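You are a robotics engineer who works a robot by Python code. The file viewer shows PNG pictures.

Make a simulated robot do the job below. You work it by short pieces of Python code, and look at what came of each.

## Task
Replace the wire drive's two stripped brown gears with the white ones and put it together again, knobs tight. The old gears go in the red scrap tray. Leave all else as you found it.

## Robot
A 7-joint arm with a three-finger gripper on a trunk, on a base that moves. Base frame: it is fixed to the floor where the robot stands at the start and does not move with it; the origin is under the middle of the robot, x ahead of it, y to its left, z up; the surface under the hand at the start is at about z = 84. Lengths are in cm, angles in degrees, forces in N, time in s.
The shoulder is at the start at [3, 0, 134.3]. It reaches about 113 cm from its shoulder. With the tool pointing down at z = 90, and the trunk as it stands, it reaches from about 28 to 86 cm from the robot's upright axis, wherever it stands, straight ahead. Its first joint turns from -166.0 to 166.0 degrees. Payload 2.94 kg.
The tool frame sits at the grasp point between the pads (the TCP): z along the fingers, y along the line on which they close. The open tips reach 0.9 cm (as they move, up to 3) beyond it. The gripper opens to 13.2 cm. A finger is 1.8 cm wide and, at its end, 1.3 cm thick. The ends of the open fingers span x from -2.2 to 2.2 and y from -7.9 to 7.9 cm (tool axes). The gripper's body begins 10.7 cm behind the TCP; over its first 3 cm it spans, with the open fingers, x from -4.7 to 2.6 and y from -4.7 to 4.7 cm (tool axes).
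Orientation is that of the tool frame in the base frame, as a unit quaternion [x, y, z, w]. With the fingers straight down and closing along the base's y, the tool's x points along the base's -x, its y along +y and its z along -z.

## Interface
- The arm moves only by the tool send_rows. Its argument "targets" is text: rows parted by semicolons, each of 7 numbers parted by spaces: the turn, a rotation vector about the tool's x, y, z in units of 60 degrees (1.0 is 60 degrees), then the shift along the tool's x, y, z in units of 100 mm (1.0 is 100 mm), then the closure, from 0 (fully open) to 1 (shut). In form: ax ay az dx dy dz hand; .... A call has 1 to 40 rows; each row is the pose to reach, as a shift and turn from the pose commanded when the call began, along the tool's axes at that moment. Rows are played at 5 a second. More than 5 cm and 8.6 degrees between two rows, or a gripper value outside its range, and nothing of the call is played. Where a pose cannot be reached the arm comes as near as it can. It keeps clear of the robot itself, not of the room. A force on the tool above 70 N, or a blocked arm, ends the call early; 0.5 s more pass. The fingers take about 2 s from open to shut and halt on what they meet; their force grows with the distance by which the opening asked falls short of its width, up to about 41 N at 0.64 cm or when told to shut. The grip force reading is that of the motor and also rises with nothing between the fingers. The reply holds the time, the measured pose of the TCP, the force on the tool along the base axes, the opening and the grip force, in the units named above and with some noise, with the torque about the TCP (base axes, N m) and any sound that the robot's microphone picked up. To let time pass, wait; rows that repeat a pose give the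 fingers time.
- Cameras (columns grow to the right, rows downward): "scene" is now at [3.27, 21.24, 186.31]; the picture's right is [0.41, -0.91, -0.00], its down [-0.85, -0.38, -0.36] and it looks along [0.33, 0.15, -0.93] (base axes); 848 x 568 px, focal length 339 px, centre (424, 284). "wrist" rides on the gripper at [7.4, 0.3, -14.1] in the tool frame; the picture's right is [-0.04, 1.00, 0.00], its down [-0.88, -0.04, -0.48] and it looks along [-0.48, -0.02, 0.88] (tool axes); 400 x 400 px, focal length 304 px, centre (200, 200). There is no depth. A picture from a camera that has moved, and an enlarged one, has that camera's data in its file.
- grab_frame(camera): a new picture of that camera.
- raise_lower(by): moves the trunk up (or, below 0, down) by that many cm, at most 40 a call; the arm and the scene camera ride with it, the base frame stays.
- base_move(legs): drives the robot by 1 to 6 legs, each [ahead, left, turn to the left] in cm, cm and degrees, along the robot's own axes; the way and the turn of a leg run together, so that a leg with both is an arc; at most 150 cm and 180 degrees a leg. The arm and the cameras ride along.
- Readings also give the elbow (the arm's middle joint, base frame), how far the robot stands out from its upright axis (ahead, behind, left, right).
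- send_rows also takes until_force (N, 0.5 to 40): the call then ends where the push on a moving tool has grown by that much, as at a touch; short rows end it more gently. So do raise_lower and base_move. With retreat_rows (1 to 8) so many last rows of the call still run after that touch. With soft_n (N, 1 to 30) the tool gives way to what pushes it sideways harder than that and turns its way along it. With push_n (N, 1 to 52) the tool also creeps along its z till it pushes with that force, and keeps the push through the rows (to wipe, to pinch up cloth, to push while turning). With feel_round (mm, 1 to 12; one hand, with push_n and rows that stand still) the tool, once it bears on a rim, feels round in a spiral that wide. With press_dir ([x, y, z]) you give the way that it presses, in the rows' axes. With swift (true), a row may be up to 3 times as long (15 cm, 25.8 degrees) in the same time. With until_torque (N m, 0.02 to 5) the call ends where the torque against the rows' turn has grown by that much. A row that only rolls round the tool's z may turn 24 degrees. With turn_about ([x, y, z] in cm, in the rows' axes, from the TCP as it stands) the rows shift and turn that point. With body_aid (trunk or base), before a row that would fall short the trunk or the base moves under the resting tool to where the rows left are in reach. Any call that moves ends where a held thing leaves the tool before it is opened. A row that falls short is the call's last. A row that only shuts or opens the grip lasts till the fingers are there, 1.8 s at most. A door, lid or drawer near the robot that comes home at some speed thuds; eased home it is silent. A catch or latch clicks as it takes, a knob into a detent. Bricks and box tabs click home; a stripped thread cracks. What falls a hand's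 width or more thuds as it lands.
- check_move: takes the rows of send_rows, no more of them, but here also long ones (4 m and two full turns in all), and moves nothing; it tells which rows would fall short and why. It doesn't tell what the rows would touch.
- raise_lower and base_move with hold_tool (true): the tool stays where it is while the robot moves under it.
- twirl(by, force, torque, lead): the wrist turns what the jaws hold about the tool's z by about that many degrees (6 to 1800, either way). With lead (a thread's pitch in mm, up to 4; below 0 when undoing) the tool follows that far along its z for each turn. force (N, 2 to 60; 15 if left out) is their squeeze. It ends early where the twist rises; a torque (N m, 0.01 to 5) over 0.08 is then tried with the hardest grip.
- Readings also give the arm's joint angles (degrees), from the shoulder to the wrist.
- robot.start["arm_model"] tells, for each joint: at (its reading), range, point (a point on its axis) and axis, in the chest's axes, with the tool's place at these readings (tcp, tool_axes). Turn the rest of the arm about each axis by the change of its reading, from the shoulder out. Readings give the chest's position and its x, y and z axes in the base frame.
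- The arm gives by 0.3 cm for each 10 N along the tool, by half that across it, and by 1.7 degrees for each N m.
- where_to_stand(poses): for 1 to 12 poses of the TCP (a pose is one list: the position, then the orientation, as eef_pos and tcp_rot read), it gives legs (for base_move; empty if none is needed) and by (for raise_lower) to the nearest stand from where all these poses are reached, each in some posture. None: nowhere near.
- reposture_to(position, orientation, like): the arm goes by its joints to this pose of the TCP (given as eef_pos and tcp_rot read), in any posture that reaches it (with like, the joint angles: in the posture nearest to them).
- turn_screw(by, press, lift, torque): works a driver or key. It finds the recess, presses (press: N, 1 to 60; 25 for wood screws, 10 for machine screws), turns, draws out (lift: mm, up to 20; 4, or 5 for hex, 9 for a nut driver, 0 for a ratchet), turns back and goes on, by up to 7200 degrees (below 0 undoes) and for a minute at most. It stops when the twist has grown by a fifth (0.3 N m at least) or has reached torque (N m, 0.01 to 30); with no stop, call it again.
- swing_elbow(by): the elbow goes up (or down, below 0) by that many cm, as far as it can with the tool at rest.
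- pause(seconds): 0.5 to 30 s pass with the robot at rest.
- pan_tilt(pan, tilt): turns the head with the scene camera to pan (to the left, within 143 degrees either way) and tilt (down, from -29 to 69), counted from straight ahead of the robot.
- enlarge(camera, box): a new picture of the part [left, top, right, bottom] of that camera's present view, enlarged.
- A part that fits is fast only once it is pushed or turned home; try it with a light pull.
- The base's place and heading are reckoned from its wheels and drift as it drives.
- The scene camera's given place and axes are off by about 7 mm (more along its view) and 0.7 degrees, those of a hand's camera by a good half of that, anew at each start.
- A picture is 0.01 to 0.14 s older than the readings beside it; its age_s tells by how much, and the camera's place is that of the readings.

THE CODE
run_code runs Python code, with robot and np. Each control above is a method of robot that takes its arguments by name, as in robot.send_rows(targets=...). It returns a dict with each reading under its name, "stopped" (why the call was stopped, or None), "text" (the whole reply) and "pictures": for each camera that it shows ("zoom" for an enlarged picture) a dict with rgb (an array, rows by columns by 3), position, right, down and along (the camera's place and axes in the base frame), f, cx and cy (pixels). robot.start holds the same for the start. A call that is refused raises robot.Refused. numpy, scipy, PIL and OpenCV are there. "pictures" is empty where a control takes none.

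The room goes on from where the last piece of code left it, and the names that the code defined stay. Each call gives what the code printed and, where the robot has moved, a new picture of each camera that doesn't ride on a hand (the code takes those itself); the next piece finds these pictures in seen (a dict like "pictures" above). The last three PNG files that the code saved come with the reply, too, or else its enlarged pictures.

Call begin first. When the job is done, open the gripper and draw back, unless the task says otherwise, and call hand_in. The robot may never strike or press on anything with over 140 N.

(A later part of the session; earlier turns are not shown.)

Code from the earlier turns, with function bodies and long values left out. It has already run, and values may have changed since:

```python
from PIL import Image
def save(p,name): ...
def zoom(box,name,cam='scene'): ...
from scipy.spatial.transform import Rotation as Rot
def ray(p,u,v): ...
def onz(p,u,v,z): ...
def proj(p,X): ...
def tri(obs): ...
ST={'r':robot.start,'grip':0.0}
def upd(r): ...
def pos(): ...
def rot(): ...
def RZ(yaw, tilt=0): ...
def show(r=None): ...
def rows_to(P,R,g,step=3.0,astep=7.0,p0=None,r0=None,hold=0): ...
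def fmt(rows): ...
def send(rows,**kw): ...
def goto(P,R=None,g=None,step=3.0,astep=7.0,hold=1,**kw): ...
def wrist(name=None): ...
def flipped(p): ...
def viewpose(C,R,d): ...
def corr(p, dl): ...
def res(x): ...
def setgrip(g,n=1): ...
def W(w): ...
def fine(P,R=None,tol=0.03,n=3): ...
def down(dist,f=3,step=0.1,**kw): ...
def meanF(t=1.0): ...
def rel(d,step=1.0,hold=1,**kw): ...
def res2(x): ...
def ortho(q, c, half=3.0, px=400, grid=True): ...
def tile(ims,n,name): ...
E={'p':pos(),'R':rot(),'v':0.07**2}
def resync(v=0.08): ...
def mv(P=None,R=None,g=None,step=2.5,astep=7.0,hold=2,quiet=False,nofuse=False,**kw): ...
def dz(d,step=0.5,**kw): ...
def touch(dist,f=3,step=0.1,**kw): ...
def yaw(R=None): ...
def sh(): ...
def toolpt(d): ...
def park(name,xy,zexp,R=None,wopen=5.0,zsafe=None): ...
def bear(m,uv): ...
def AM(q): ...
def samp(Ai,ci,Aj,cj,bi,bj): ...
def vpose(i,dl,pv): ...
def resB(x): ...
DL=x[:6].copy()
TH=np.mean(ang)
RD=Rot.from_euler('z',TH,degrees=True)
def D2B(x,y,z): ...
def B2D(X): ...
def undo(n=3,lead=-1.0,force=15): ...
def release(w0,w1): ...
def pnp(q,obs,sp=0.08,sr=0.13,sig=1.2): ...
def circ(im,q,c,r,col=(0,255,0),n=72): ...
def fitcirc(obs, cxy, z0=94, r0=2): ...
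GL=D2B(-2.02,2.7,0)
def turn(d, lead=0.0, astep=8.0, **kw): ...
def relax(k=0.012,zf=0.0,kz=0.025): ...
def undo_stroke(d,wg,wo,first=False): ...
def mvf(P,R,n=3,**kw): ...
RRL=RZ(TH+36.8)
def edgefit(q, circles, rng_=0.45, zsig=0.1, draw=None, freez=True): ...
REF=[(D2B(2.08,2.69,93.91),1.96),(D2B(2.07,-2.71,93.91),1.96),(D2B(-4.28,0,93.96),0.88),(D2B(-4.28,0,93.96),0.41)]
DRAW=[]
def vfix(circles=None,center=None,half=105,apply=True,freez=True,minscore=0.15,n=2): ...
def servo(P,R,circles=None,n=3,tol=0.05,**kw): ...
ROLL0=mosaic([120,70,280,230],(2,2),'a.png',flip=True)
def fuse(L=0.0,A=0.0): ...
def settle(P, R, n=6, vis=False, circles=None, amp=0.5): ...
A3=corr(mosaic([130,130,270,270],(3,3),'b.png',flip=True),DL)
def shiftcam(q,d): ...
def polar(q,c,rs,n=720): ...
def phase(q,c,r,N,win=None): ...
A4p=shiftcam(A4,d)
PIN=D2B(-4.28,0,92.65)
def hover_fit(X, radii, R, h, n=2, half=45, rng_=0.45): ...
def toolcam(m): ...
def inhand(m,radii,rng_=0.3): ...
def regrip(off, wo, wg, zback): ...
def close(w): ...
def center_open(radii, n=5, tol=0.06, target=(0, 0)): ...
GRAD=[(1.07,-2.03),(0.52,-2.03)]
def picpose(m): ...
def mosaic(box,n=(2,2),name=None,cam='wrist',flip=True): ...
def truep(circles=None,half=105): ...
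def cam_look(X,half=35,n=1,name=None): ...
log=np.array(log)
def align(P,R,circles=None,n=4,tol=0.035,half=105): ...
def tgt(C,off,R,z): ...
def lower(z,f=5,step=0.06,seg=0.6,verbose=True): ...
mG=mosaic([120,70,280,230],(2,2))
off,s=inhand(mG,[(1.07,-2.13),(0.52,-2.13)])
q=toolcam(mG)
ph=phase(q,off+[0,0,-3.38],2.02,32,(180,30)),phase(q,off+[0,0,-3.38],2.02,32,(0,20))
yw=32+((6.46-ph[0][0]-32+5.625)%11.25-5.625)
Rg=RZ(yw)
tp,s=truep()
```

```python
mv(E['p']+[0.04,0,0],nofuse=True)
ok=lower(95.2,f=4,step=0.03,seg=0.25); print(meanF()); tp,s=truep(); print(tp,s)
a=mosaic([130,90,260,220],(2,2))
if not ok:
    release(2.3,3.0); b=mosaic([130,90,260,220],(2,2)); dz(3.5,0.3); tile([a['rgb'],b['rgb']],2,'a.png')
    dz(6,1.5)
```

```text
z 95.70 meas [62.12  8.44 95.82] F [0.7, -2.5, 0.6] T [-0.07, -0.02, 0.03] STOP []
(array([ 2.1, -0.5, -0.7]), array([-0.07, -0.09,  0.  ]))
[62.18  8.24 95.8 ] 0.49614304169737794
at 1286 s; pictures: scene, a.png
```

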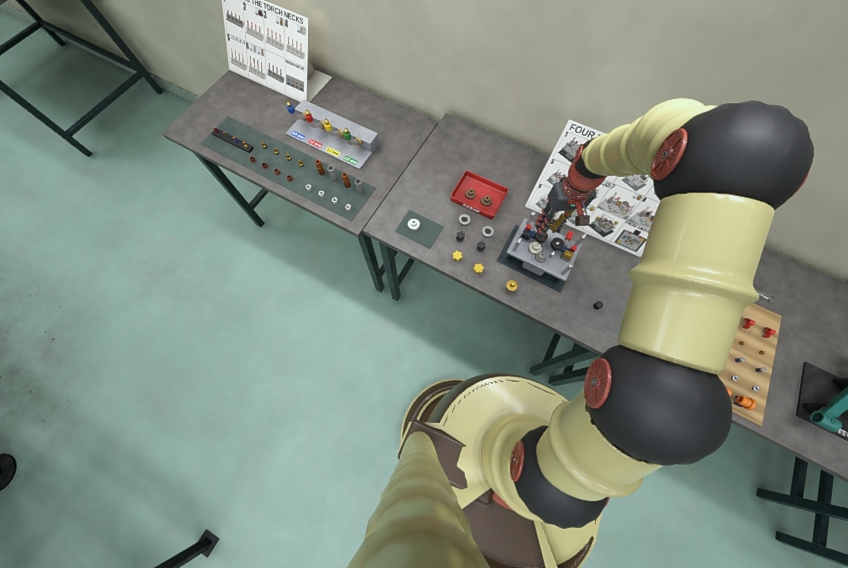

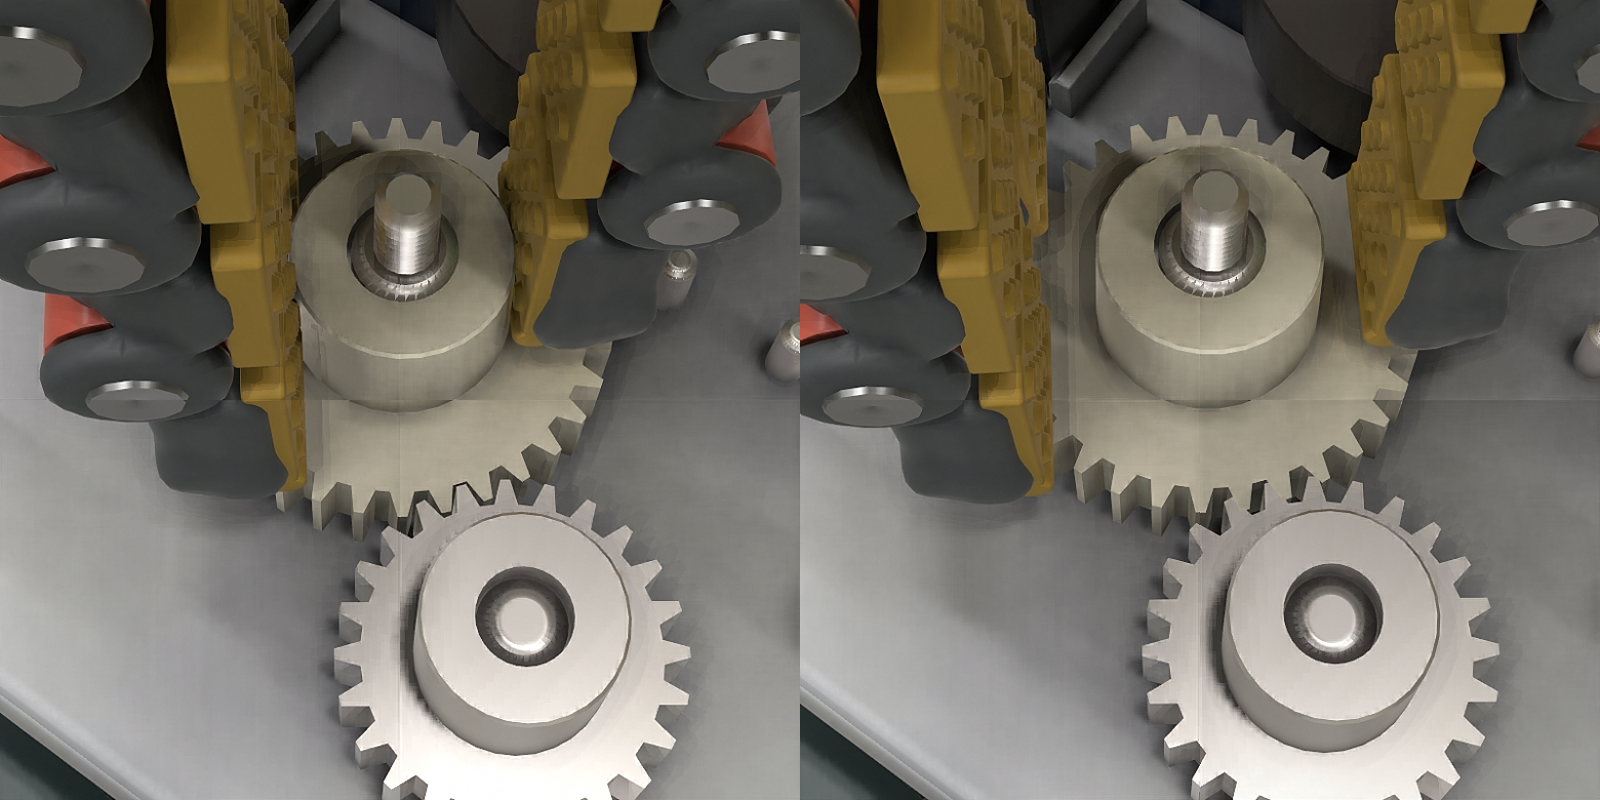

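```python
setgrip(0.0)
R=RZ(TH); mv(viewpose(D2B(-1,0,94),R,29),R); upd(robot.pause(seconds=0.6)); 
A5=corr(mosaic([130,130,270,270],(3,3),'b.png'),DL); d,s=edgefit(A5,REF); A5p=shiftcam(A5,d); print(d,s)
php=phase(A5p,[*PIN[:2],92.62],1.47,24); print('pinion',php,'gear',phase(A5p,[*GL[:2],92.62],2.02,32,(120,60)))
GL=D2B(-2.0,2.7,0); GR=D2B(-2.0,-2.7,0)
dA,s_=edgefit(A3,REF); A3p=shiftcam(A3,dA)
for nm,qq in (('old',A3p),('new',A5p)): 
    d,s=edgefit(qq,[(GL+[0,0,93.9],1.07),(GL+[0,0,93.9],0.52)],0.2,freez=False); print(nm,RD.inv().apply(d),s)
def meshphase(G,php):
    th=np.degrees(np.arctan2(*(G[:2]-PIN[:2])[::-1])); dp=(php-th+7.5)%15-7.5
    return (th+180-0.75*dp+5.625)%11.25
phg=meshphase(GR,php[0]); yp=(-5.3+138.4-phg+5.625)%11.25-5.625; print(phg,yp)
def hover_fit(X,radii,R,h,n=2,half=45,rng_=0.45):
    X=np.array(X,float); P=np.r_[X[:2],X[2]+h]; mv(P,R)
    for i in range(n):
        m=mosaic([125,90,275,240],(1,1)); d,s=inhand(m,[(r,X[2]+dzz-E['p'][2]) for r,dzz in radii],rng_); print('  hover',d,'%.2f'%s)
        assert s>0.2
        P[:2]=E['p'][:2]+Rot.from_euler('z',yaw(),degrees=True).apply(d)[:2]; mv(P,R,nofuse=True)
    return P
Rp=RZ(yp); mv([57.8,48.4,104],Rp); setgrip(W(3.2),2); mv([57.8,48.4,92],Rp)
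Y=hover_fit([57.83,48.37,86.4],[(1.07,0),(0.52,0)],Rp,4.0)
r=mv([Y[0],Y[1],88.45],Rp,step=0.15,until_force=3,nofuse=True); sh()
center_open(GRAD,target=(0,0.02)); close(2.05); sh()
dz(3,0.3); mG=mosaic([120,70,280,230],(2,2))
for z in (-1.9,-2.0,-2.1,-2.2): print(z,inhand(mG,[(1.07,z),(0.52,z)]))
Image.fromarray(DRAW[0]).save('a.png')
```

```text
[-0.02  0.06  0.08] 0.6359719679043164
pinion (np.float64(-0.3424935126228943), np.float64(23.300716386158214)) gear (np.float64(-5.472727886589577), np.float64(39.97753477666103))
old [-0.01 -0.01  0.  ] 0.4033439654793665
new [-0.02 -0.    0.  ] 0.45056186647399105
0.2714614994479234 -2.171461499447929
  hover [-0.16 -0.12  0.  ] 0.46
  hover [ 0.   -0.01  0.  ] 0.44
t 1304.6 pos [57.63, 48.44, 88.41] yaw/pitch/roll [-2.1 -0.   0.1] F [1.0, 0.1, -0.4] T [0.01, -0.01, 0.03] w 3.16 ff 0.1 stop None
   est [57.68 48.27 88.45] yaw -2.2
  open offset [ 0.16 -0.    0.  ] 0.42
  open offset [0.08 0.   0.  ] 0.46
  open offset [0.01 0.04 0.  ] 0.47
t 1309.2 pos [57.66, 48.21, 88.5] yaw/pitch/roll [-2.5 -0.2 -0. ] F [-0.2, 0.0, 0.3] T [0.03, 0.01, 0.0] w 2.1 ff 38.2 stop None
   est [57.82 48.24 88.45] yaw -2.2
-1.9 (array([-0.05,  0.03,  0.  ]), np.float64(0.45754150858437076))
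-2.0 (array([-0.01,  0.02,  0.  ]), np.float64(0.4737228508137154))
-2.1 (array([0.03, 0.01, 0.  ]), np.float64(0.46726191776058346))
-2.2 (array([0.07, 0.02, 0.  ]), np.float64(0.477039492893394))
at 1312 s; pictures: scene, b.png, a.png
```

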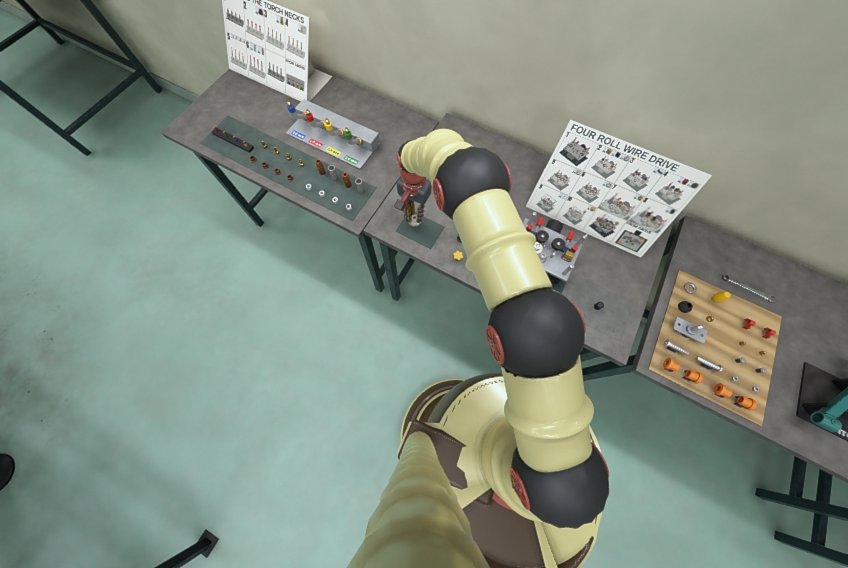

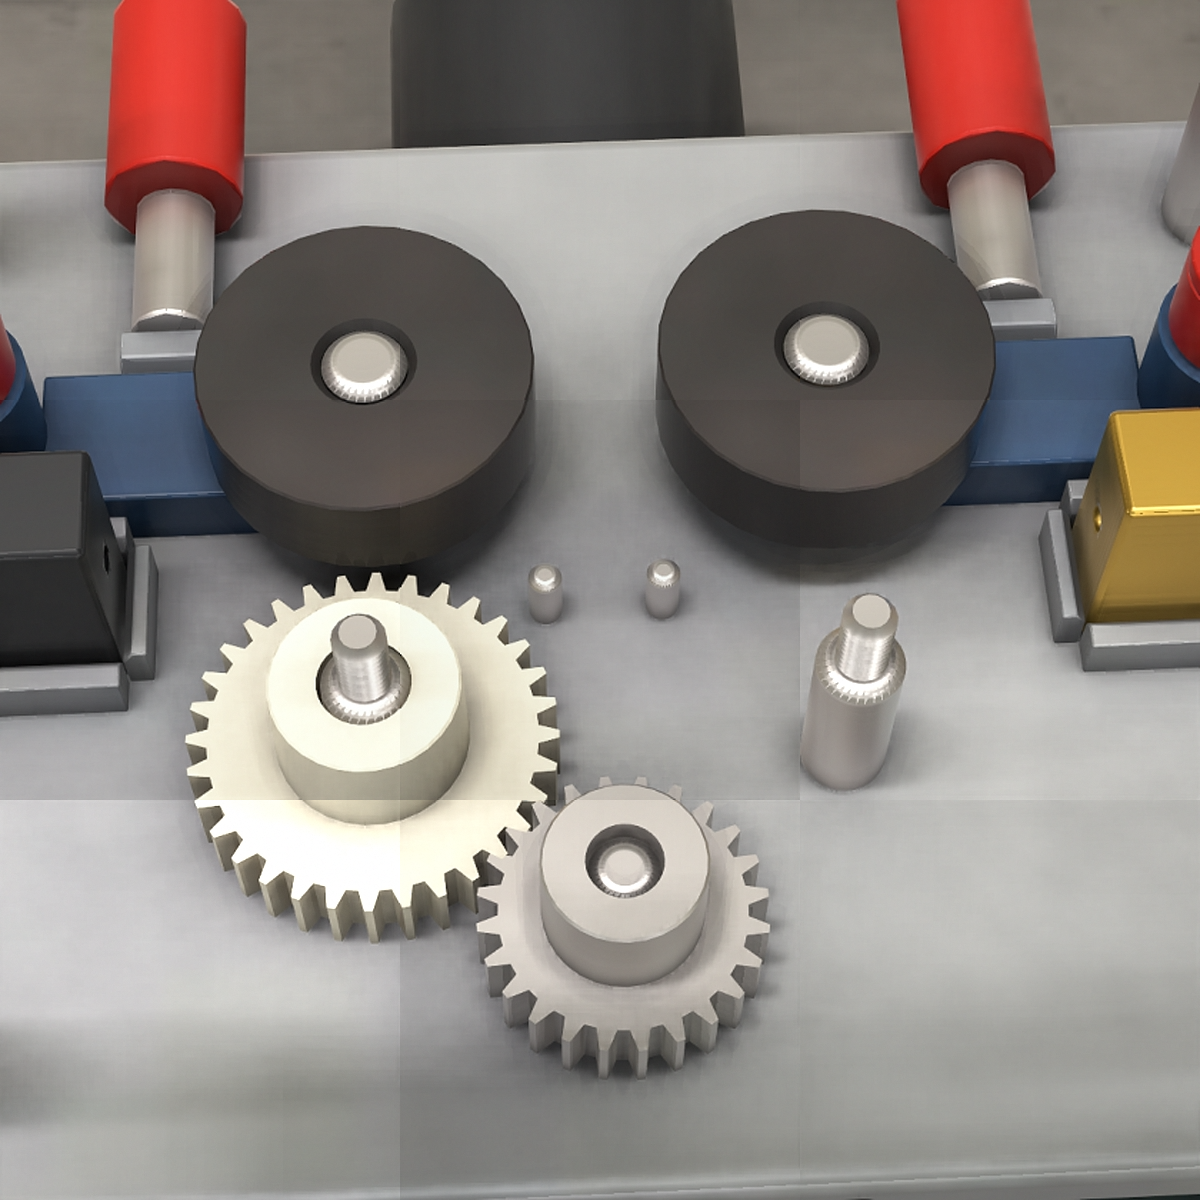

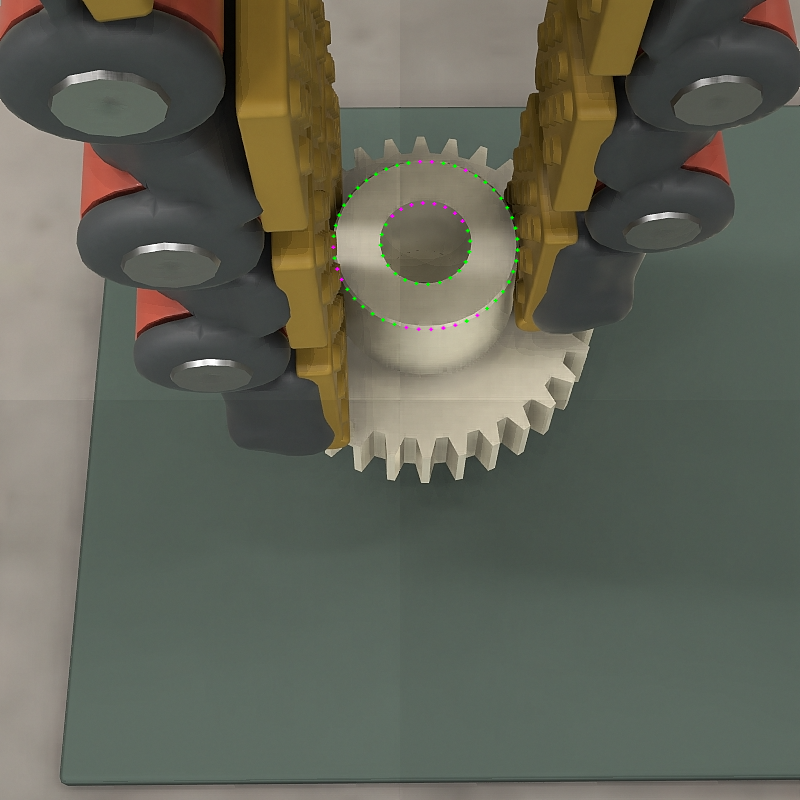

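```python
off,s=inhand(mG,[(1.07,-1.92),(0.52,-1.92)]); q=toolcam(mG)
ph=phase(q,off+[0,0,-3.17],2.02,32,(180,30)),phase(q,off+[0,0,-3.17],2.02,32,(0,20)); print(off,s,ph)
yw=138.4+((phg-0.5*(ph[0][0]+ph[1][0])-138.4+5.625)%11.25-5.625); print(yw); Rg=RZ(yw)
mv([57.8,48.3,106]); mv([60,20,106],RZ(70)); mv([*GR[:2],106],Rg); mv(tgt(GR,off,Rg,101),Rg)
align(tgt(GR,off,Rg,99.7),Rg)
ok=lower(97.1); mosaic([100,70,280,250],(2,2),'a.png');
```

```text
[-0.04  0.03  0.  ] 0.46395705805197607 ((np.float64(-2.5600742847902676), np.float64(16.24286209158175)), (np.float64(-2.4055533309448265), np.float64(9.409460686340045)))
137.75427530731548
  align err [ 0.25 -0.12  0.07] score 0.63
  align err [ 0.13 -0.14 -0.1 ] score 0.63
  align err [-0.06  0.09 -0.04] score 0.60
  align err [ 0.   -0.   -0.05] score 0.63
  z 99.07 meas [61.41  2.86 98.97] F [0.3, 0.0, 0.5] T [0.03, -0.03, -0.01]  []
  z 98.47 meas [61.42  2.9  98.57] F [-0.6, -0.2, 0.4] T [-0.03, 0.01, 0.02]  []
  z 97.87 meas [61.44  2.95 97.97] F [-1.1, 0.4, 1.4] T [0.01, 0.03, 0.0]  []
  z 97.87 meas [61.55  2.77 97.99] F [-1.5, -0.8, -0.3] T [0.0, 0.02, 0.02] STOP []
at 1335 s; pictures: scene, a.png
```

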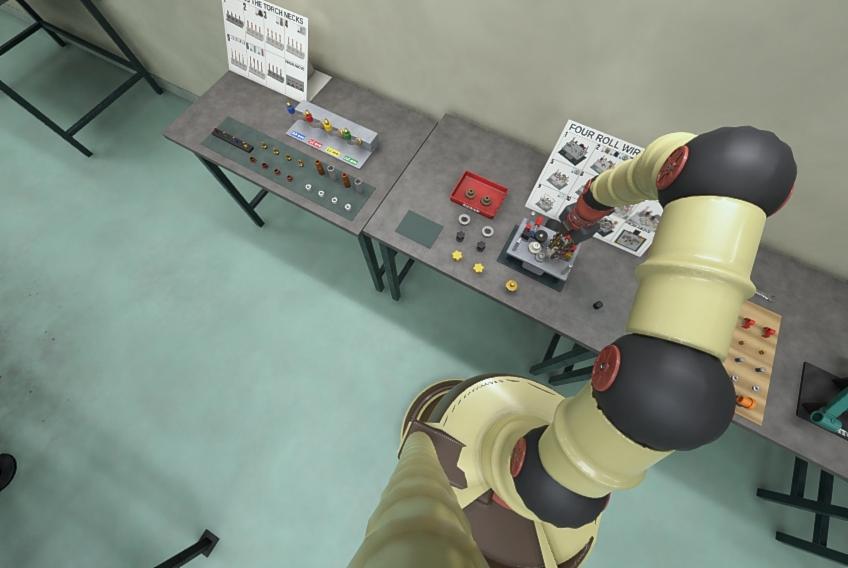

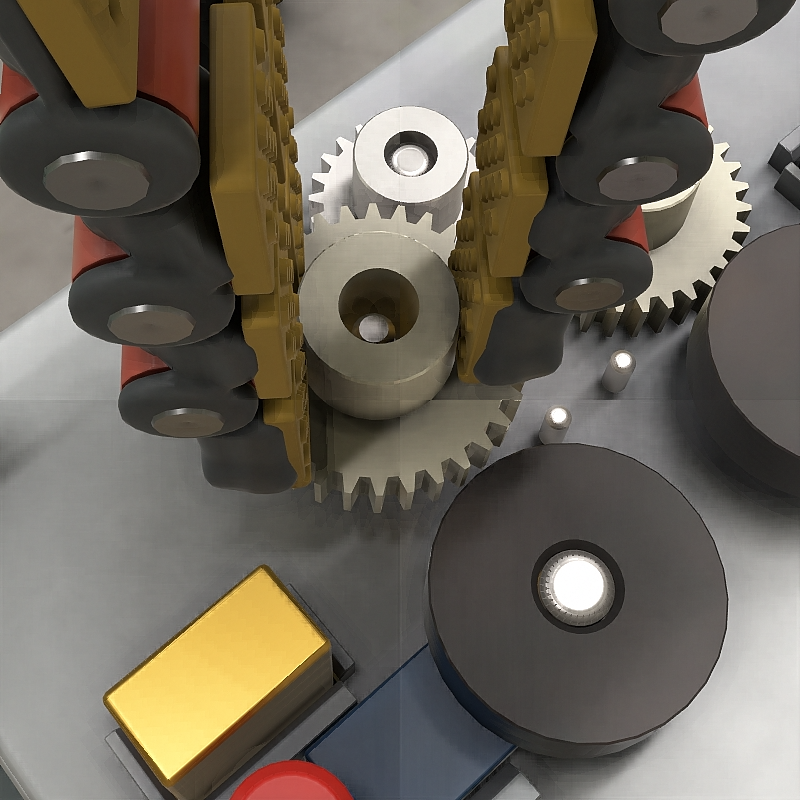

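```python
tp,s=truep(); P=tgt(GR,off,Rg,98.0); print(tp,s,'want',P,'err',tp-P,meanF())
mv(E['p']+[0,0,0.25],nofuse=True); tp,s=truep(); print('err',tp-P)
e=(tp-P)[:2]; mv(E['p']-np.r_[e,0],nofuse=True); tp,s=truep(); print('err',tp-P)
ok=lower(97.1,f=6,step=0.04,seg=0.35); tp,s=truep(); print('err',tp-P); mosaic([100,70,280,250],(2,2),'a.png');
```

```text
[61.6   2.77 97.97] 0.6507765308385419 want [61.6  2.8 98. ] err [-0.   -0.04 -0.03] (array([ 0. , -0.1,  0.9]), array([ 0.01,  0.04, -0.05]))
err [-0.07 -0.07  0.22]
err [0.08 0.05 0.23]
  z 97.77 meas [61.51  2.99 97.65] F [-0.5, -1.9, -0.9] T [-0.06, 0.02, -0.03]  []
  z 97.42 meas [61.56  3.   97.52] F [-0.3, -2.2, 0.9] T [-0.12, 0.06, -0.01]  []
  z 97.10 meas [61.57  2.89 97.21] F [-2.2, 0.5, 1.0] T [0.02, 0.06, -0.03]  []
err [-0.02 -0.02 -0.81]
at 1344 s; pictures: scene, a.png
```

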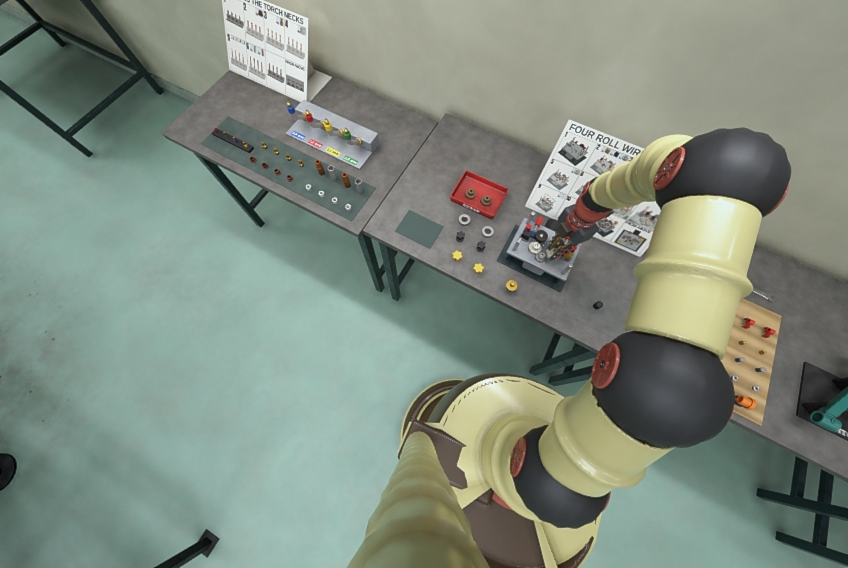

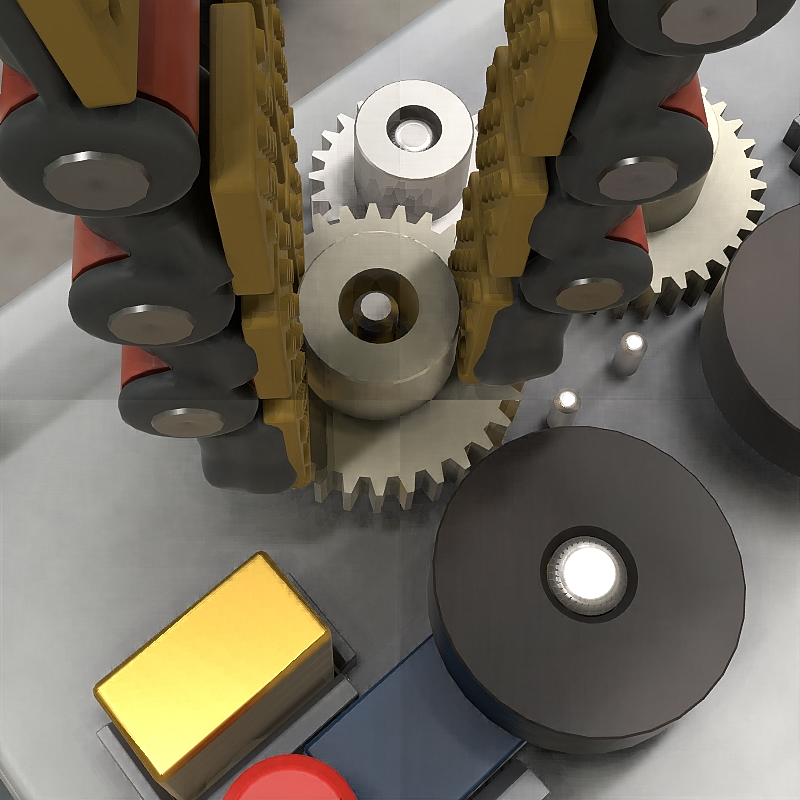

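```python
mv(E['p']+[-0.02,-0.01,0],nofuse=True)
ok=lower(95.3,f=5,step=0.04,seg=0.4); print(meanF()); tp,s=truep(); print(tp,s)
a=mosaic([130,70,260,200],(2,2),'a.png')
```

```text
z 97.02 meas [61.45  2.92 97.02] F [-1.9, -2.2, -1.5] T [-0.03, -0.03, -0.01] STOP []
(array([-1.1, -2.4, -1.8]), array([-0.12, -0.01, -0.01]))
[61.57  2.78 97.07] 0.6317269468010732
at 1349 s; pictures: scene, a.png
```

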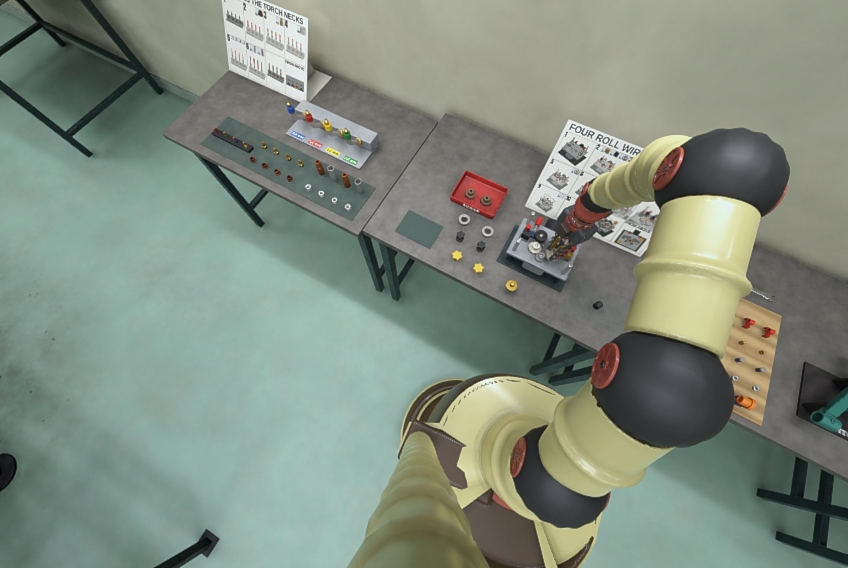

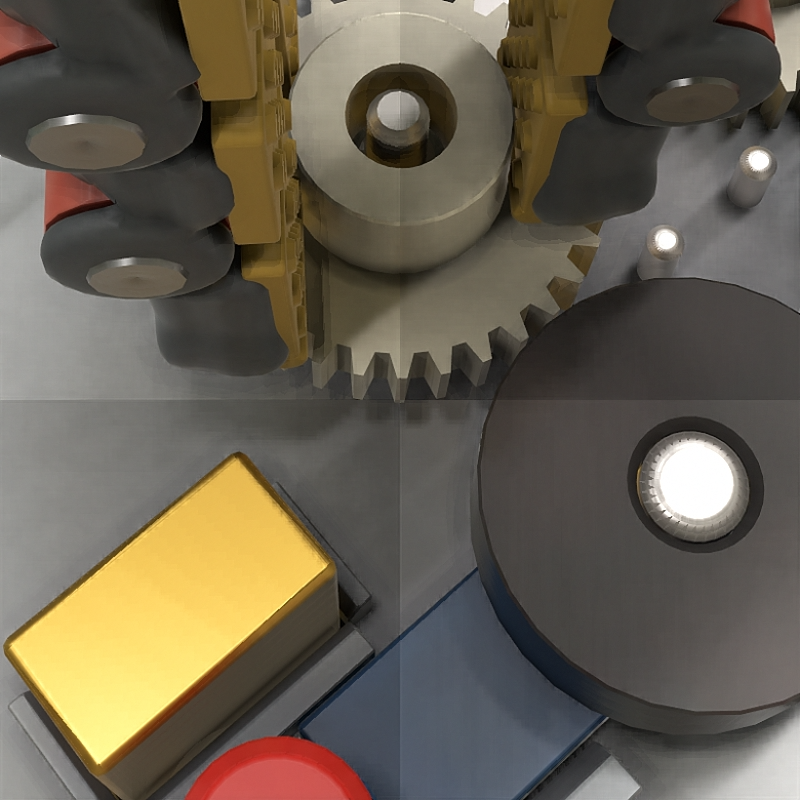

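```python
mv(E['p']+[-0.02,-0.05,0],nofuse=True); print(meanF(0.5))
for i in range(6):
    r=mv(E['p']+[0,0,-0.1],step=0.05,nofuse=True,hold=3); F,T=meanF(0.5); tp,s=truep(); print('%.2f'%E['p'][2],tp,F,T)
    if F[2]>7: break
a=mosaic([130,110,260,240],(2,2),'a.png')
```

```text
(array([-3.1,  1.3, -0.4]), array([ 0.  ,  0.02, -0.02]))
96.92 [61.57  2.76 97.06] [-4.2  0.9  2.1] [0.02 0.09 0.  ]
96.82 [61.58  2.77 97.03] [-4.8  0.7  4.2] [0.01 0.14 0.  ]
96.72 [61.58  2.76 97.02] [-5.1  0.7  3.5] [-0.05  0.09  0.01]
96.62 [61.58  2.77 96.88] [-5.5  1.9  5.8] [-0.01  0.13 -0.02]
96.52 [61.58  2.76 96.86] [-4.7  0.4  4.3] [-0.05  0.08  0.  ]
96.42 [61.56  2.79 96.68] [-4.8  1.4  6.1] [ 0.04  0.11 -0.01]
at 1360 s; pictures: scene, a.png
```

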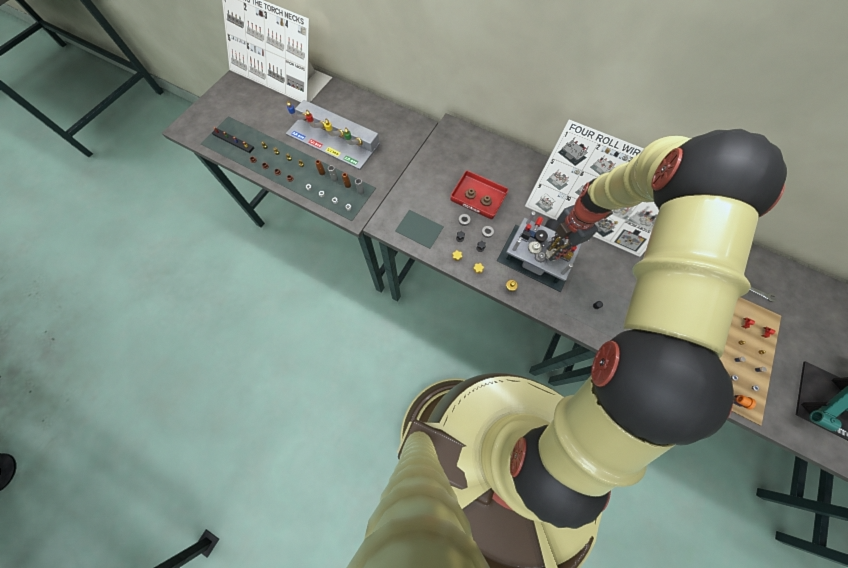

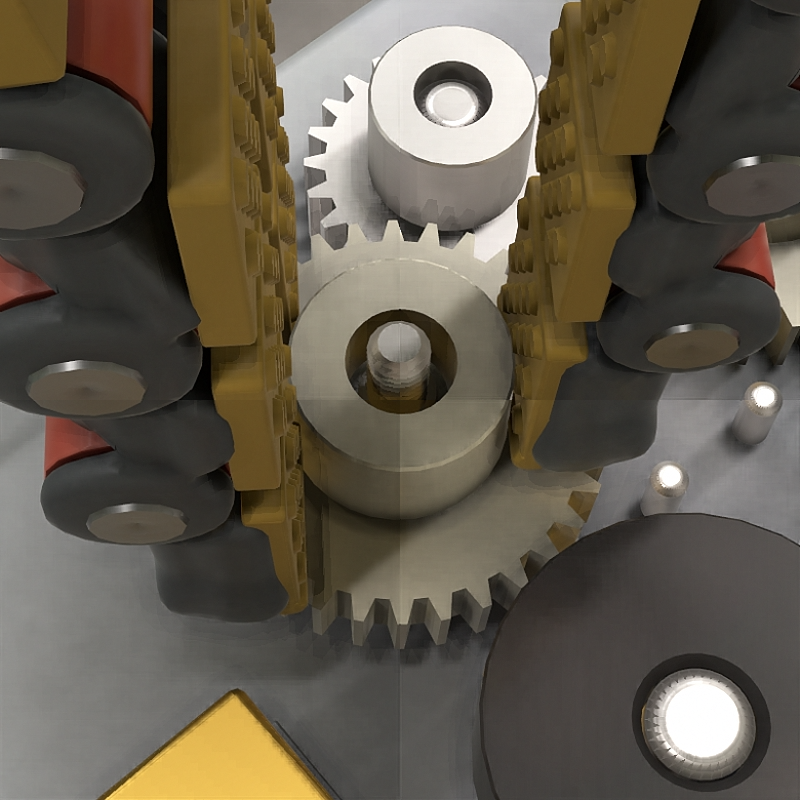

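```python
def slide(zmin,fstop=8,step=0.12,circles=None,n=20):
    for i in range(n):
        F=np.array(ST['r']['force']); F,T=meanF(0.5)
        lat=np.where(np.abs(F[:2])>1.2,F[:2]*0.012,0)
        if F[2]>fstop or E['p'][2]<=zmin: break
        mv(E['p']+np.r_[lat,-step],step=0.06,nofuse=True,hold=2)
        tp,s=truep(circles); print('%.2f'%E['p'][2],tp,'%.2f'%s,ST['r']['force'],ST['r']['torque'])
    return F
mv(E['p']+[-0.07,0.02,0.05],nofuse=True); print(meanF(0.5))
F=slide(95.3,7); print(F)
a=mosaic([130,110,260,240],(2,2),'a.png')
```

```text
(array([-2.8, -0.1,  5. ]), array([-0.05, -0.01, -0.01]))
96.35 [61.55  2.77 96.67] 0.63 [-2.9, -0.5, 5.1] [-0.02, -0.02, 0.01]
96.23 [61.52  2.78 96.57] 0.59 [-0.7, 0.1, 2.2] [-0.03, -0.07, -0.02]
96.11 [61.54  2.8  96.49] 0.61 [-2.2, -3.0, 3.3] [-0.14, 0.0, -0.02]
95.99 [61.54  2.81 96.26] 0.59 [-1.3, -0.6, 3.1] [-0.08, 0.01, -0.04]
95.87 [61.52  2.8  95.98] 0.59 [1.4, -0.4, 1.6] [-0.07, -0.12, 0.0]
95.75 [61.5   2.82 95.89] 0.59 [2.6, -0.4, 0.9] [-0.02, -0.14, 0.02]
95.63 [61.49  2.83 95.75] 0.58 [1.9, 0.1, 2.1] [-0.09, -0.11, 0.0]
95.51 [61.51  2.8  95.81] 0.57 [0.9, 2.1, 5.4] [-0.02, -0.06, 0.03]
95.39 [61.51  2.8  95.81] 0.58 [-0.5, -1.3, 8.5] [-0.07, -0.05, -0.03]
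[-0.4 -1.4  7.4]
at 1376 s; pictures: scene, a.png
```

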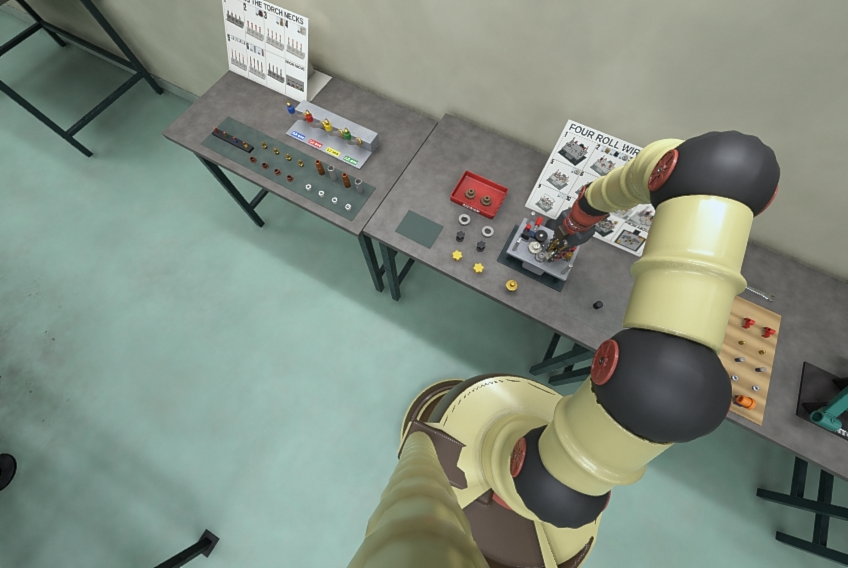

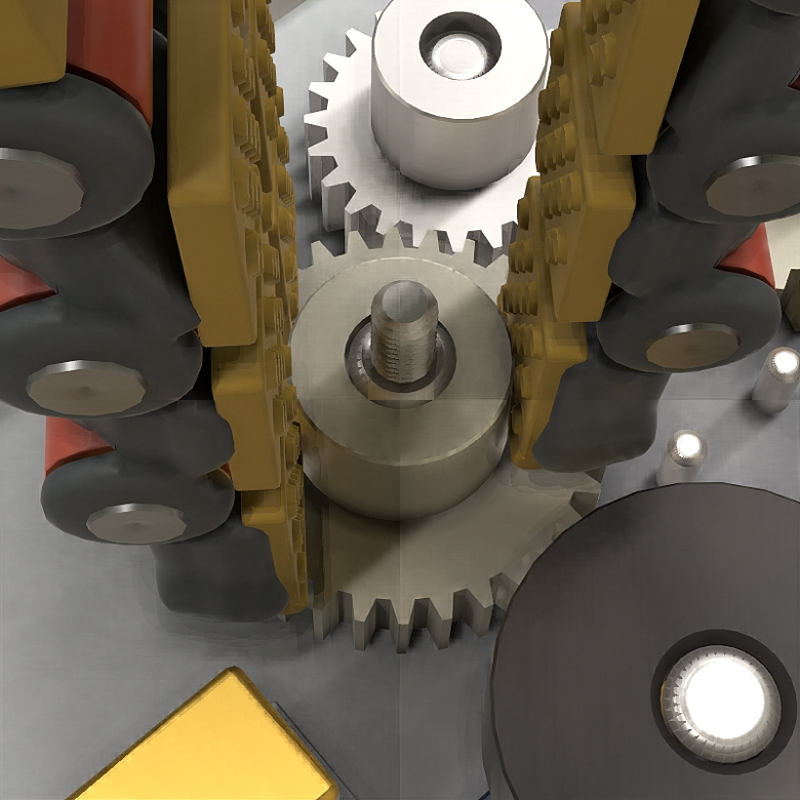

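```python
mv(E['p']+[0,0,0.22],nofuse=True); release(2.3,3.0); dz(3.5,0.3); dz(6,1.5); setgrip(0.0)
R=RZ(TH); mv(viewpose(D2B(-1,0,94),R,29),R); upd(robot.pause(seconds=0.6)); 
A6=corr(mosaic([130,130,270,270],(3,3),'b.png'),DL); d,s=edgefit(A6,REF); A6p=shiftcam(A6,d); print(d,s)
for G in (GL,GR):
    d,s=edgefit(A6p,[(G+[0,0,93.9],1.07),(G+[0,0,93.9],0.52)],0.2,freez=False); print(RD.inv().apply(d),s)
ROLL0['tcp'],ROLL0['R']=picpose(ROLL0)
for z in (-1.9,-2.05,-2.2): print(z,inhand(ROLL0,[(1.97,z),(1.2,z)]),inhand(ROLL0,[(1.97,z),(1.12,z-0.1)]))
mv([65.5,24,106],RZ(0)); setgrip(W(5.2),2); mv([65.5,24,92],RZ(0))
RRAD=[(1.97,0),(1.2,0)]
Y=hover_fit([65.5,24,85.25],RRAD,RZ(0),4.2); Image.fromarray(DRAW[0]).save('a.png')
```

```text
[0.03 0.04 0.12] 0.6357753380291157
[-0.02  0.01  0.  ] 0.44276477195030395
[-0.05 -0.03  0.  ] 0.4674603894952543
-1.9 (array([-0.08,  0.02,  0.  ]), np.float64(0.6097579425901232)) (array([-0.08,  0.02,  0.  ]), np.float64(0.6496720605843261))
-2.05 (array([ 0.01, -0.  ,  0.  ]), np.float64(0.5588019397364808)) (array([0.  , 0.01, 0.  ]), np.float64(0.6762925819686101))
-2.2 (array([ 0.08, -0.  ,  0.  ]), np.float64(0.5284854444011253)) (array([0.06, 0.  , 0.  ]), np.float64(0.6951943112799074))
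  hover [ 0.21 -0.04  0.  ] 0.59
  hover [-0.07  0.05  0.  ] 0.61
at 1400 s; pictures: scene, b.png, a.png
```

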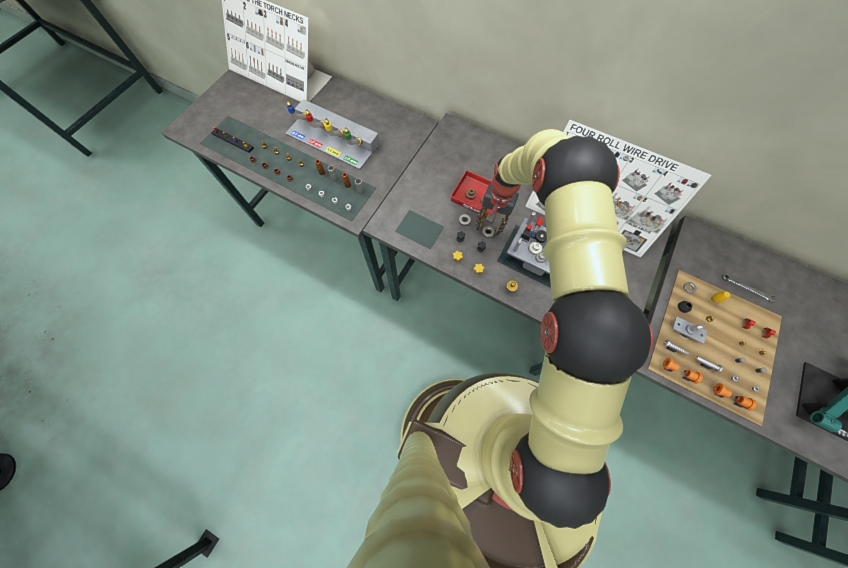

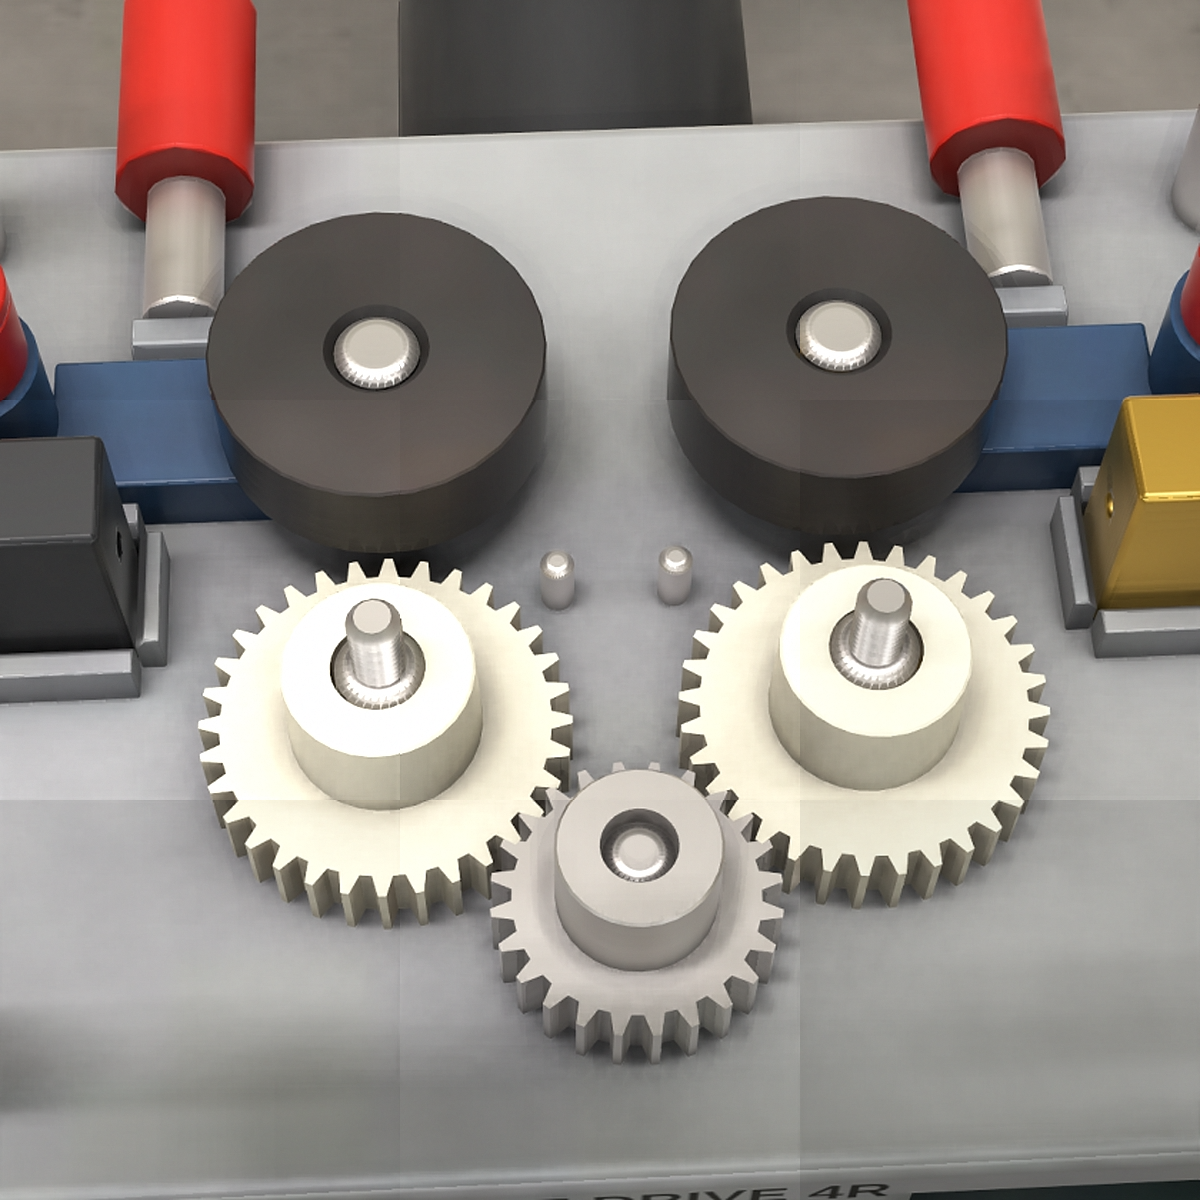

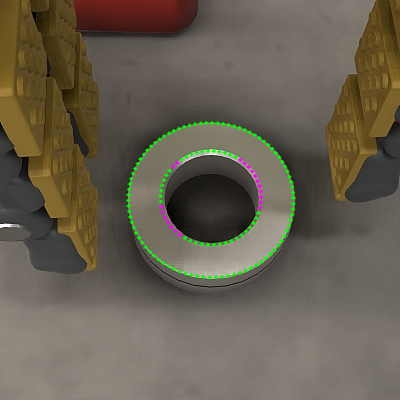

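```python
ROLLH=[(1.97,-2.1),(1.12,-2.2)]
r=mv([Y[0],Y[1],87.42],RZ(0),step=0.15,until_force=3,nofuse=True); sh(); assert not r['stopped']
center_open(ROLLH,target=(0,0.02)); close(3.9); sh()
dz(3,0.3); mR=mosaic([120,70,280,230],(2,2))
for z in (-1.9,-2.0,-2.1,-2.2,-2.3): print(z,inhand(mR,[(1.97,z),(1.12,z-0.1)]))
off,s=inhand(mR,ROLLH); Image.fromarray(DRAW[0]).save('a.png')
mv([65.5,24,106]); mv([*GL[:2],106],RRL); mv(tgt(GL,off,RRL,100),RRL)
align(tgt(GL,off,RRL,98.7),RRL); Image.fromarray(DRAW[0]).save('b.png')
```

```text
t 1403.6 pos [65.79, 24.17, 87.44] yaw/pitch/roll [-0.  -0.1 -0.1] F [0.6, 0.7, -0.2] T [-0.02, -0.01, -0.03] w 5.17 ff 0.1 stop None
   est [65.64 24.02 87.42] yaw 0.0
  open offset [-0.08 -0.13  0.  ] 0.72
  open offset [-0.03 -0.05  0.  ] 0.71
t 1407.5 pos [65.73, 24.14, 87.55] yaw/pitch/roll [-0.1  0.1  0.3] F [-0.4, 0.7, -0.2] T [0.0, -0.01, -0.02] w 3.91 ff 39.3 stop None
   est [65.59 23.93 87.42] yaw 0.0
-1.9 (array([-0.11,  0.02,  0.  ]), np.float64(0.5166640677037089))
-2.0 (array([-0.08,  0.02,  0.  ]), np.float64(0.5731866269468001))
-2.1 (array([-0.03,  0.  ,  0.  ]), np.float64(0.561495074284759))
-2.2 (array([0.03, 0.  , 0.  ]), np.float64(0.5675946043814968))
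-2.3 (array([ 0.07, -0.  ,  0.  ]), np.float64(0.4543111814726763))
  align err [ 0.29 -0.14 -0.04] score 0.50
  align err [-0.13  0.04 -0.08] score 0.51
  align err [-0.11 -0.03  0.01] score 0.52
  align err [-0.01 -0.01 -0.06] score 0.52
at 1421 s; pictures: scene, a.png, b.png
```

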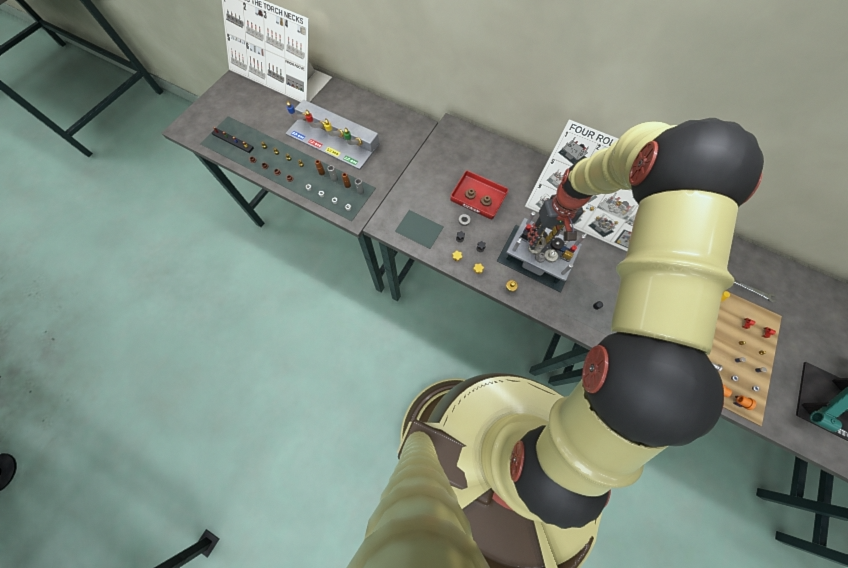

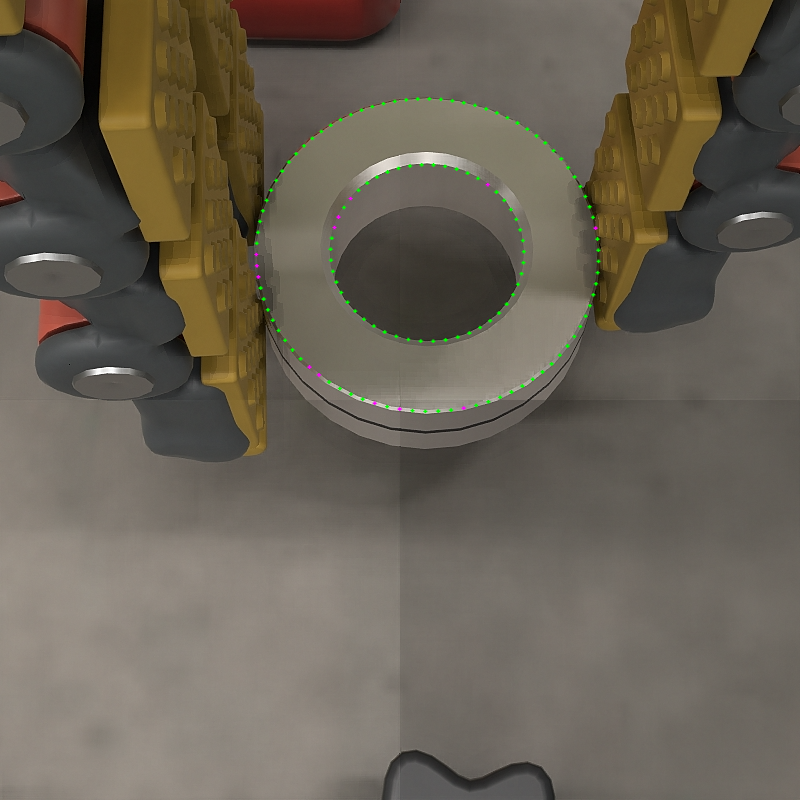

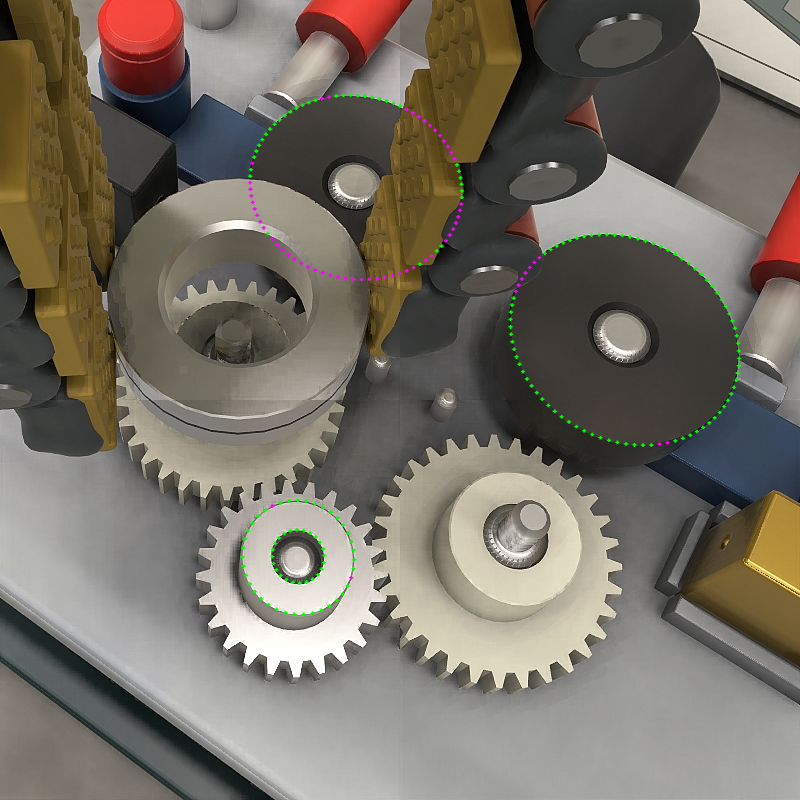

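```python
def nudge(P,circles=None,tol=0.05,n=3):
    for i in range(n):
        tp,s=truep(circles); e=(tp-P)[:2]; print('  err',tp-P,'%.2f'%s)
        if np.linalg.norm(e)<tol: break
        mv(E['p']-np.r_[0.6*e,0.03],nofuse=True)
P=tgt(GL-RD.apply([0.02,0,0]),off,RRL,97.6)
ok=lower(97.65,f=4); nudge(P)
ok=lower(96.8,f=5,step=0.04,seg=0.4); print(ok,truep())
if ok: F=slide(95.4,6); print(F)
mosaic([120,70,280,230],(2,2),'a.png');
```

```text
z 98.05 meas [61.92  8.35 97.99] F [0.0, 0.5, -1.1] T [0.05, -0.03, -0.03]  []
  z 97.65 meas [61.95  8.42 97.61] F [0.9, -1.0, -0.6] T [0.01, -0.01, 0.0]  []
  err [-0.    0.01  0.11] 0.52
  z 97.25 meas [62.03  8.27 97.29] F [0.8, -0.3, -1.2] T [0.04, -0.03, -0.01]  []
  z 96.85 meas [62.03  8.31 96.69] F [-0.1, 0.7, -0.8] T [0.0, -0.02, -0.05]  []
  z 96.80 meas [62.07  8.19 96.82] F [0.2, -0.3, -1.0] T [0.02, -0.01, 0.01]  []
True (array([62.1 ,  8.16, 96.75]), np.float64(0.5388446706693746))
96.68 [62.11  8.14 96.73] 0.55 [0.2, 0.4, -0.6] [0.01, -0.01, 0.02]
96.56 [62.11  8.12 96.48] 0.54 [0.0, 0.0, -1.6] [0.01, 0.03, -0.05]
96.44 [62.03  8.17 96.41] 0.56 [-0.7, -0.6, -0.6] [-0.01, -0.02, 0.0]
96.32 [62.07  8.12 96.4 ] 0.55 [-0.4, 0.3, -1.1] [0.0, 0.02, -0.02]
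96.20 [62.08  8.18 96.31] 0.56 [-0.2, -0.1, -1.5] [0.0, 0.01, -0.03]
96.08 [62.08  8.18 96.17] 0.56 [-0.7, -0.4, -0.7] [0.0, 0.03, 0.02]
95.96 [62.08  8.17 96.03] 0.55 [-1.3, -0.4, 0.8] [0.04, 0.08, 0.0]
95.84 [62.1   8.16 96.02] 0.55 [-1.5, 0.9, 3.8] [0.12, 0.06, 0.0]
95.72 [62.1   8.17 96.02] 0.56 [-2.6, -1.1, 4.2] [0.06, 0.06, 0.03]
95.60 [62.1   8.17 96.02] 0.56 [-1.4, -3.1, 8.4] [0.06, 0.11, 0.0]
[-2.3 -1.4  8.6]
at 1448 s; pictures: scene, a.png
```

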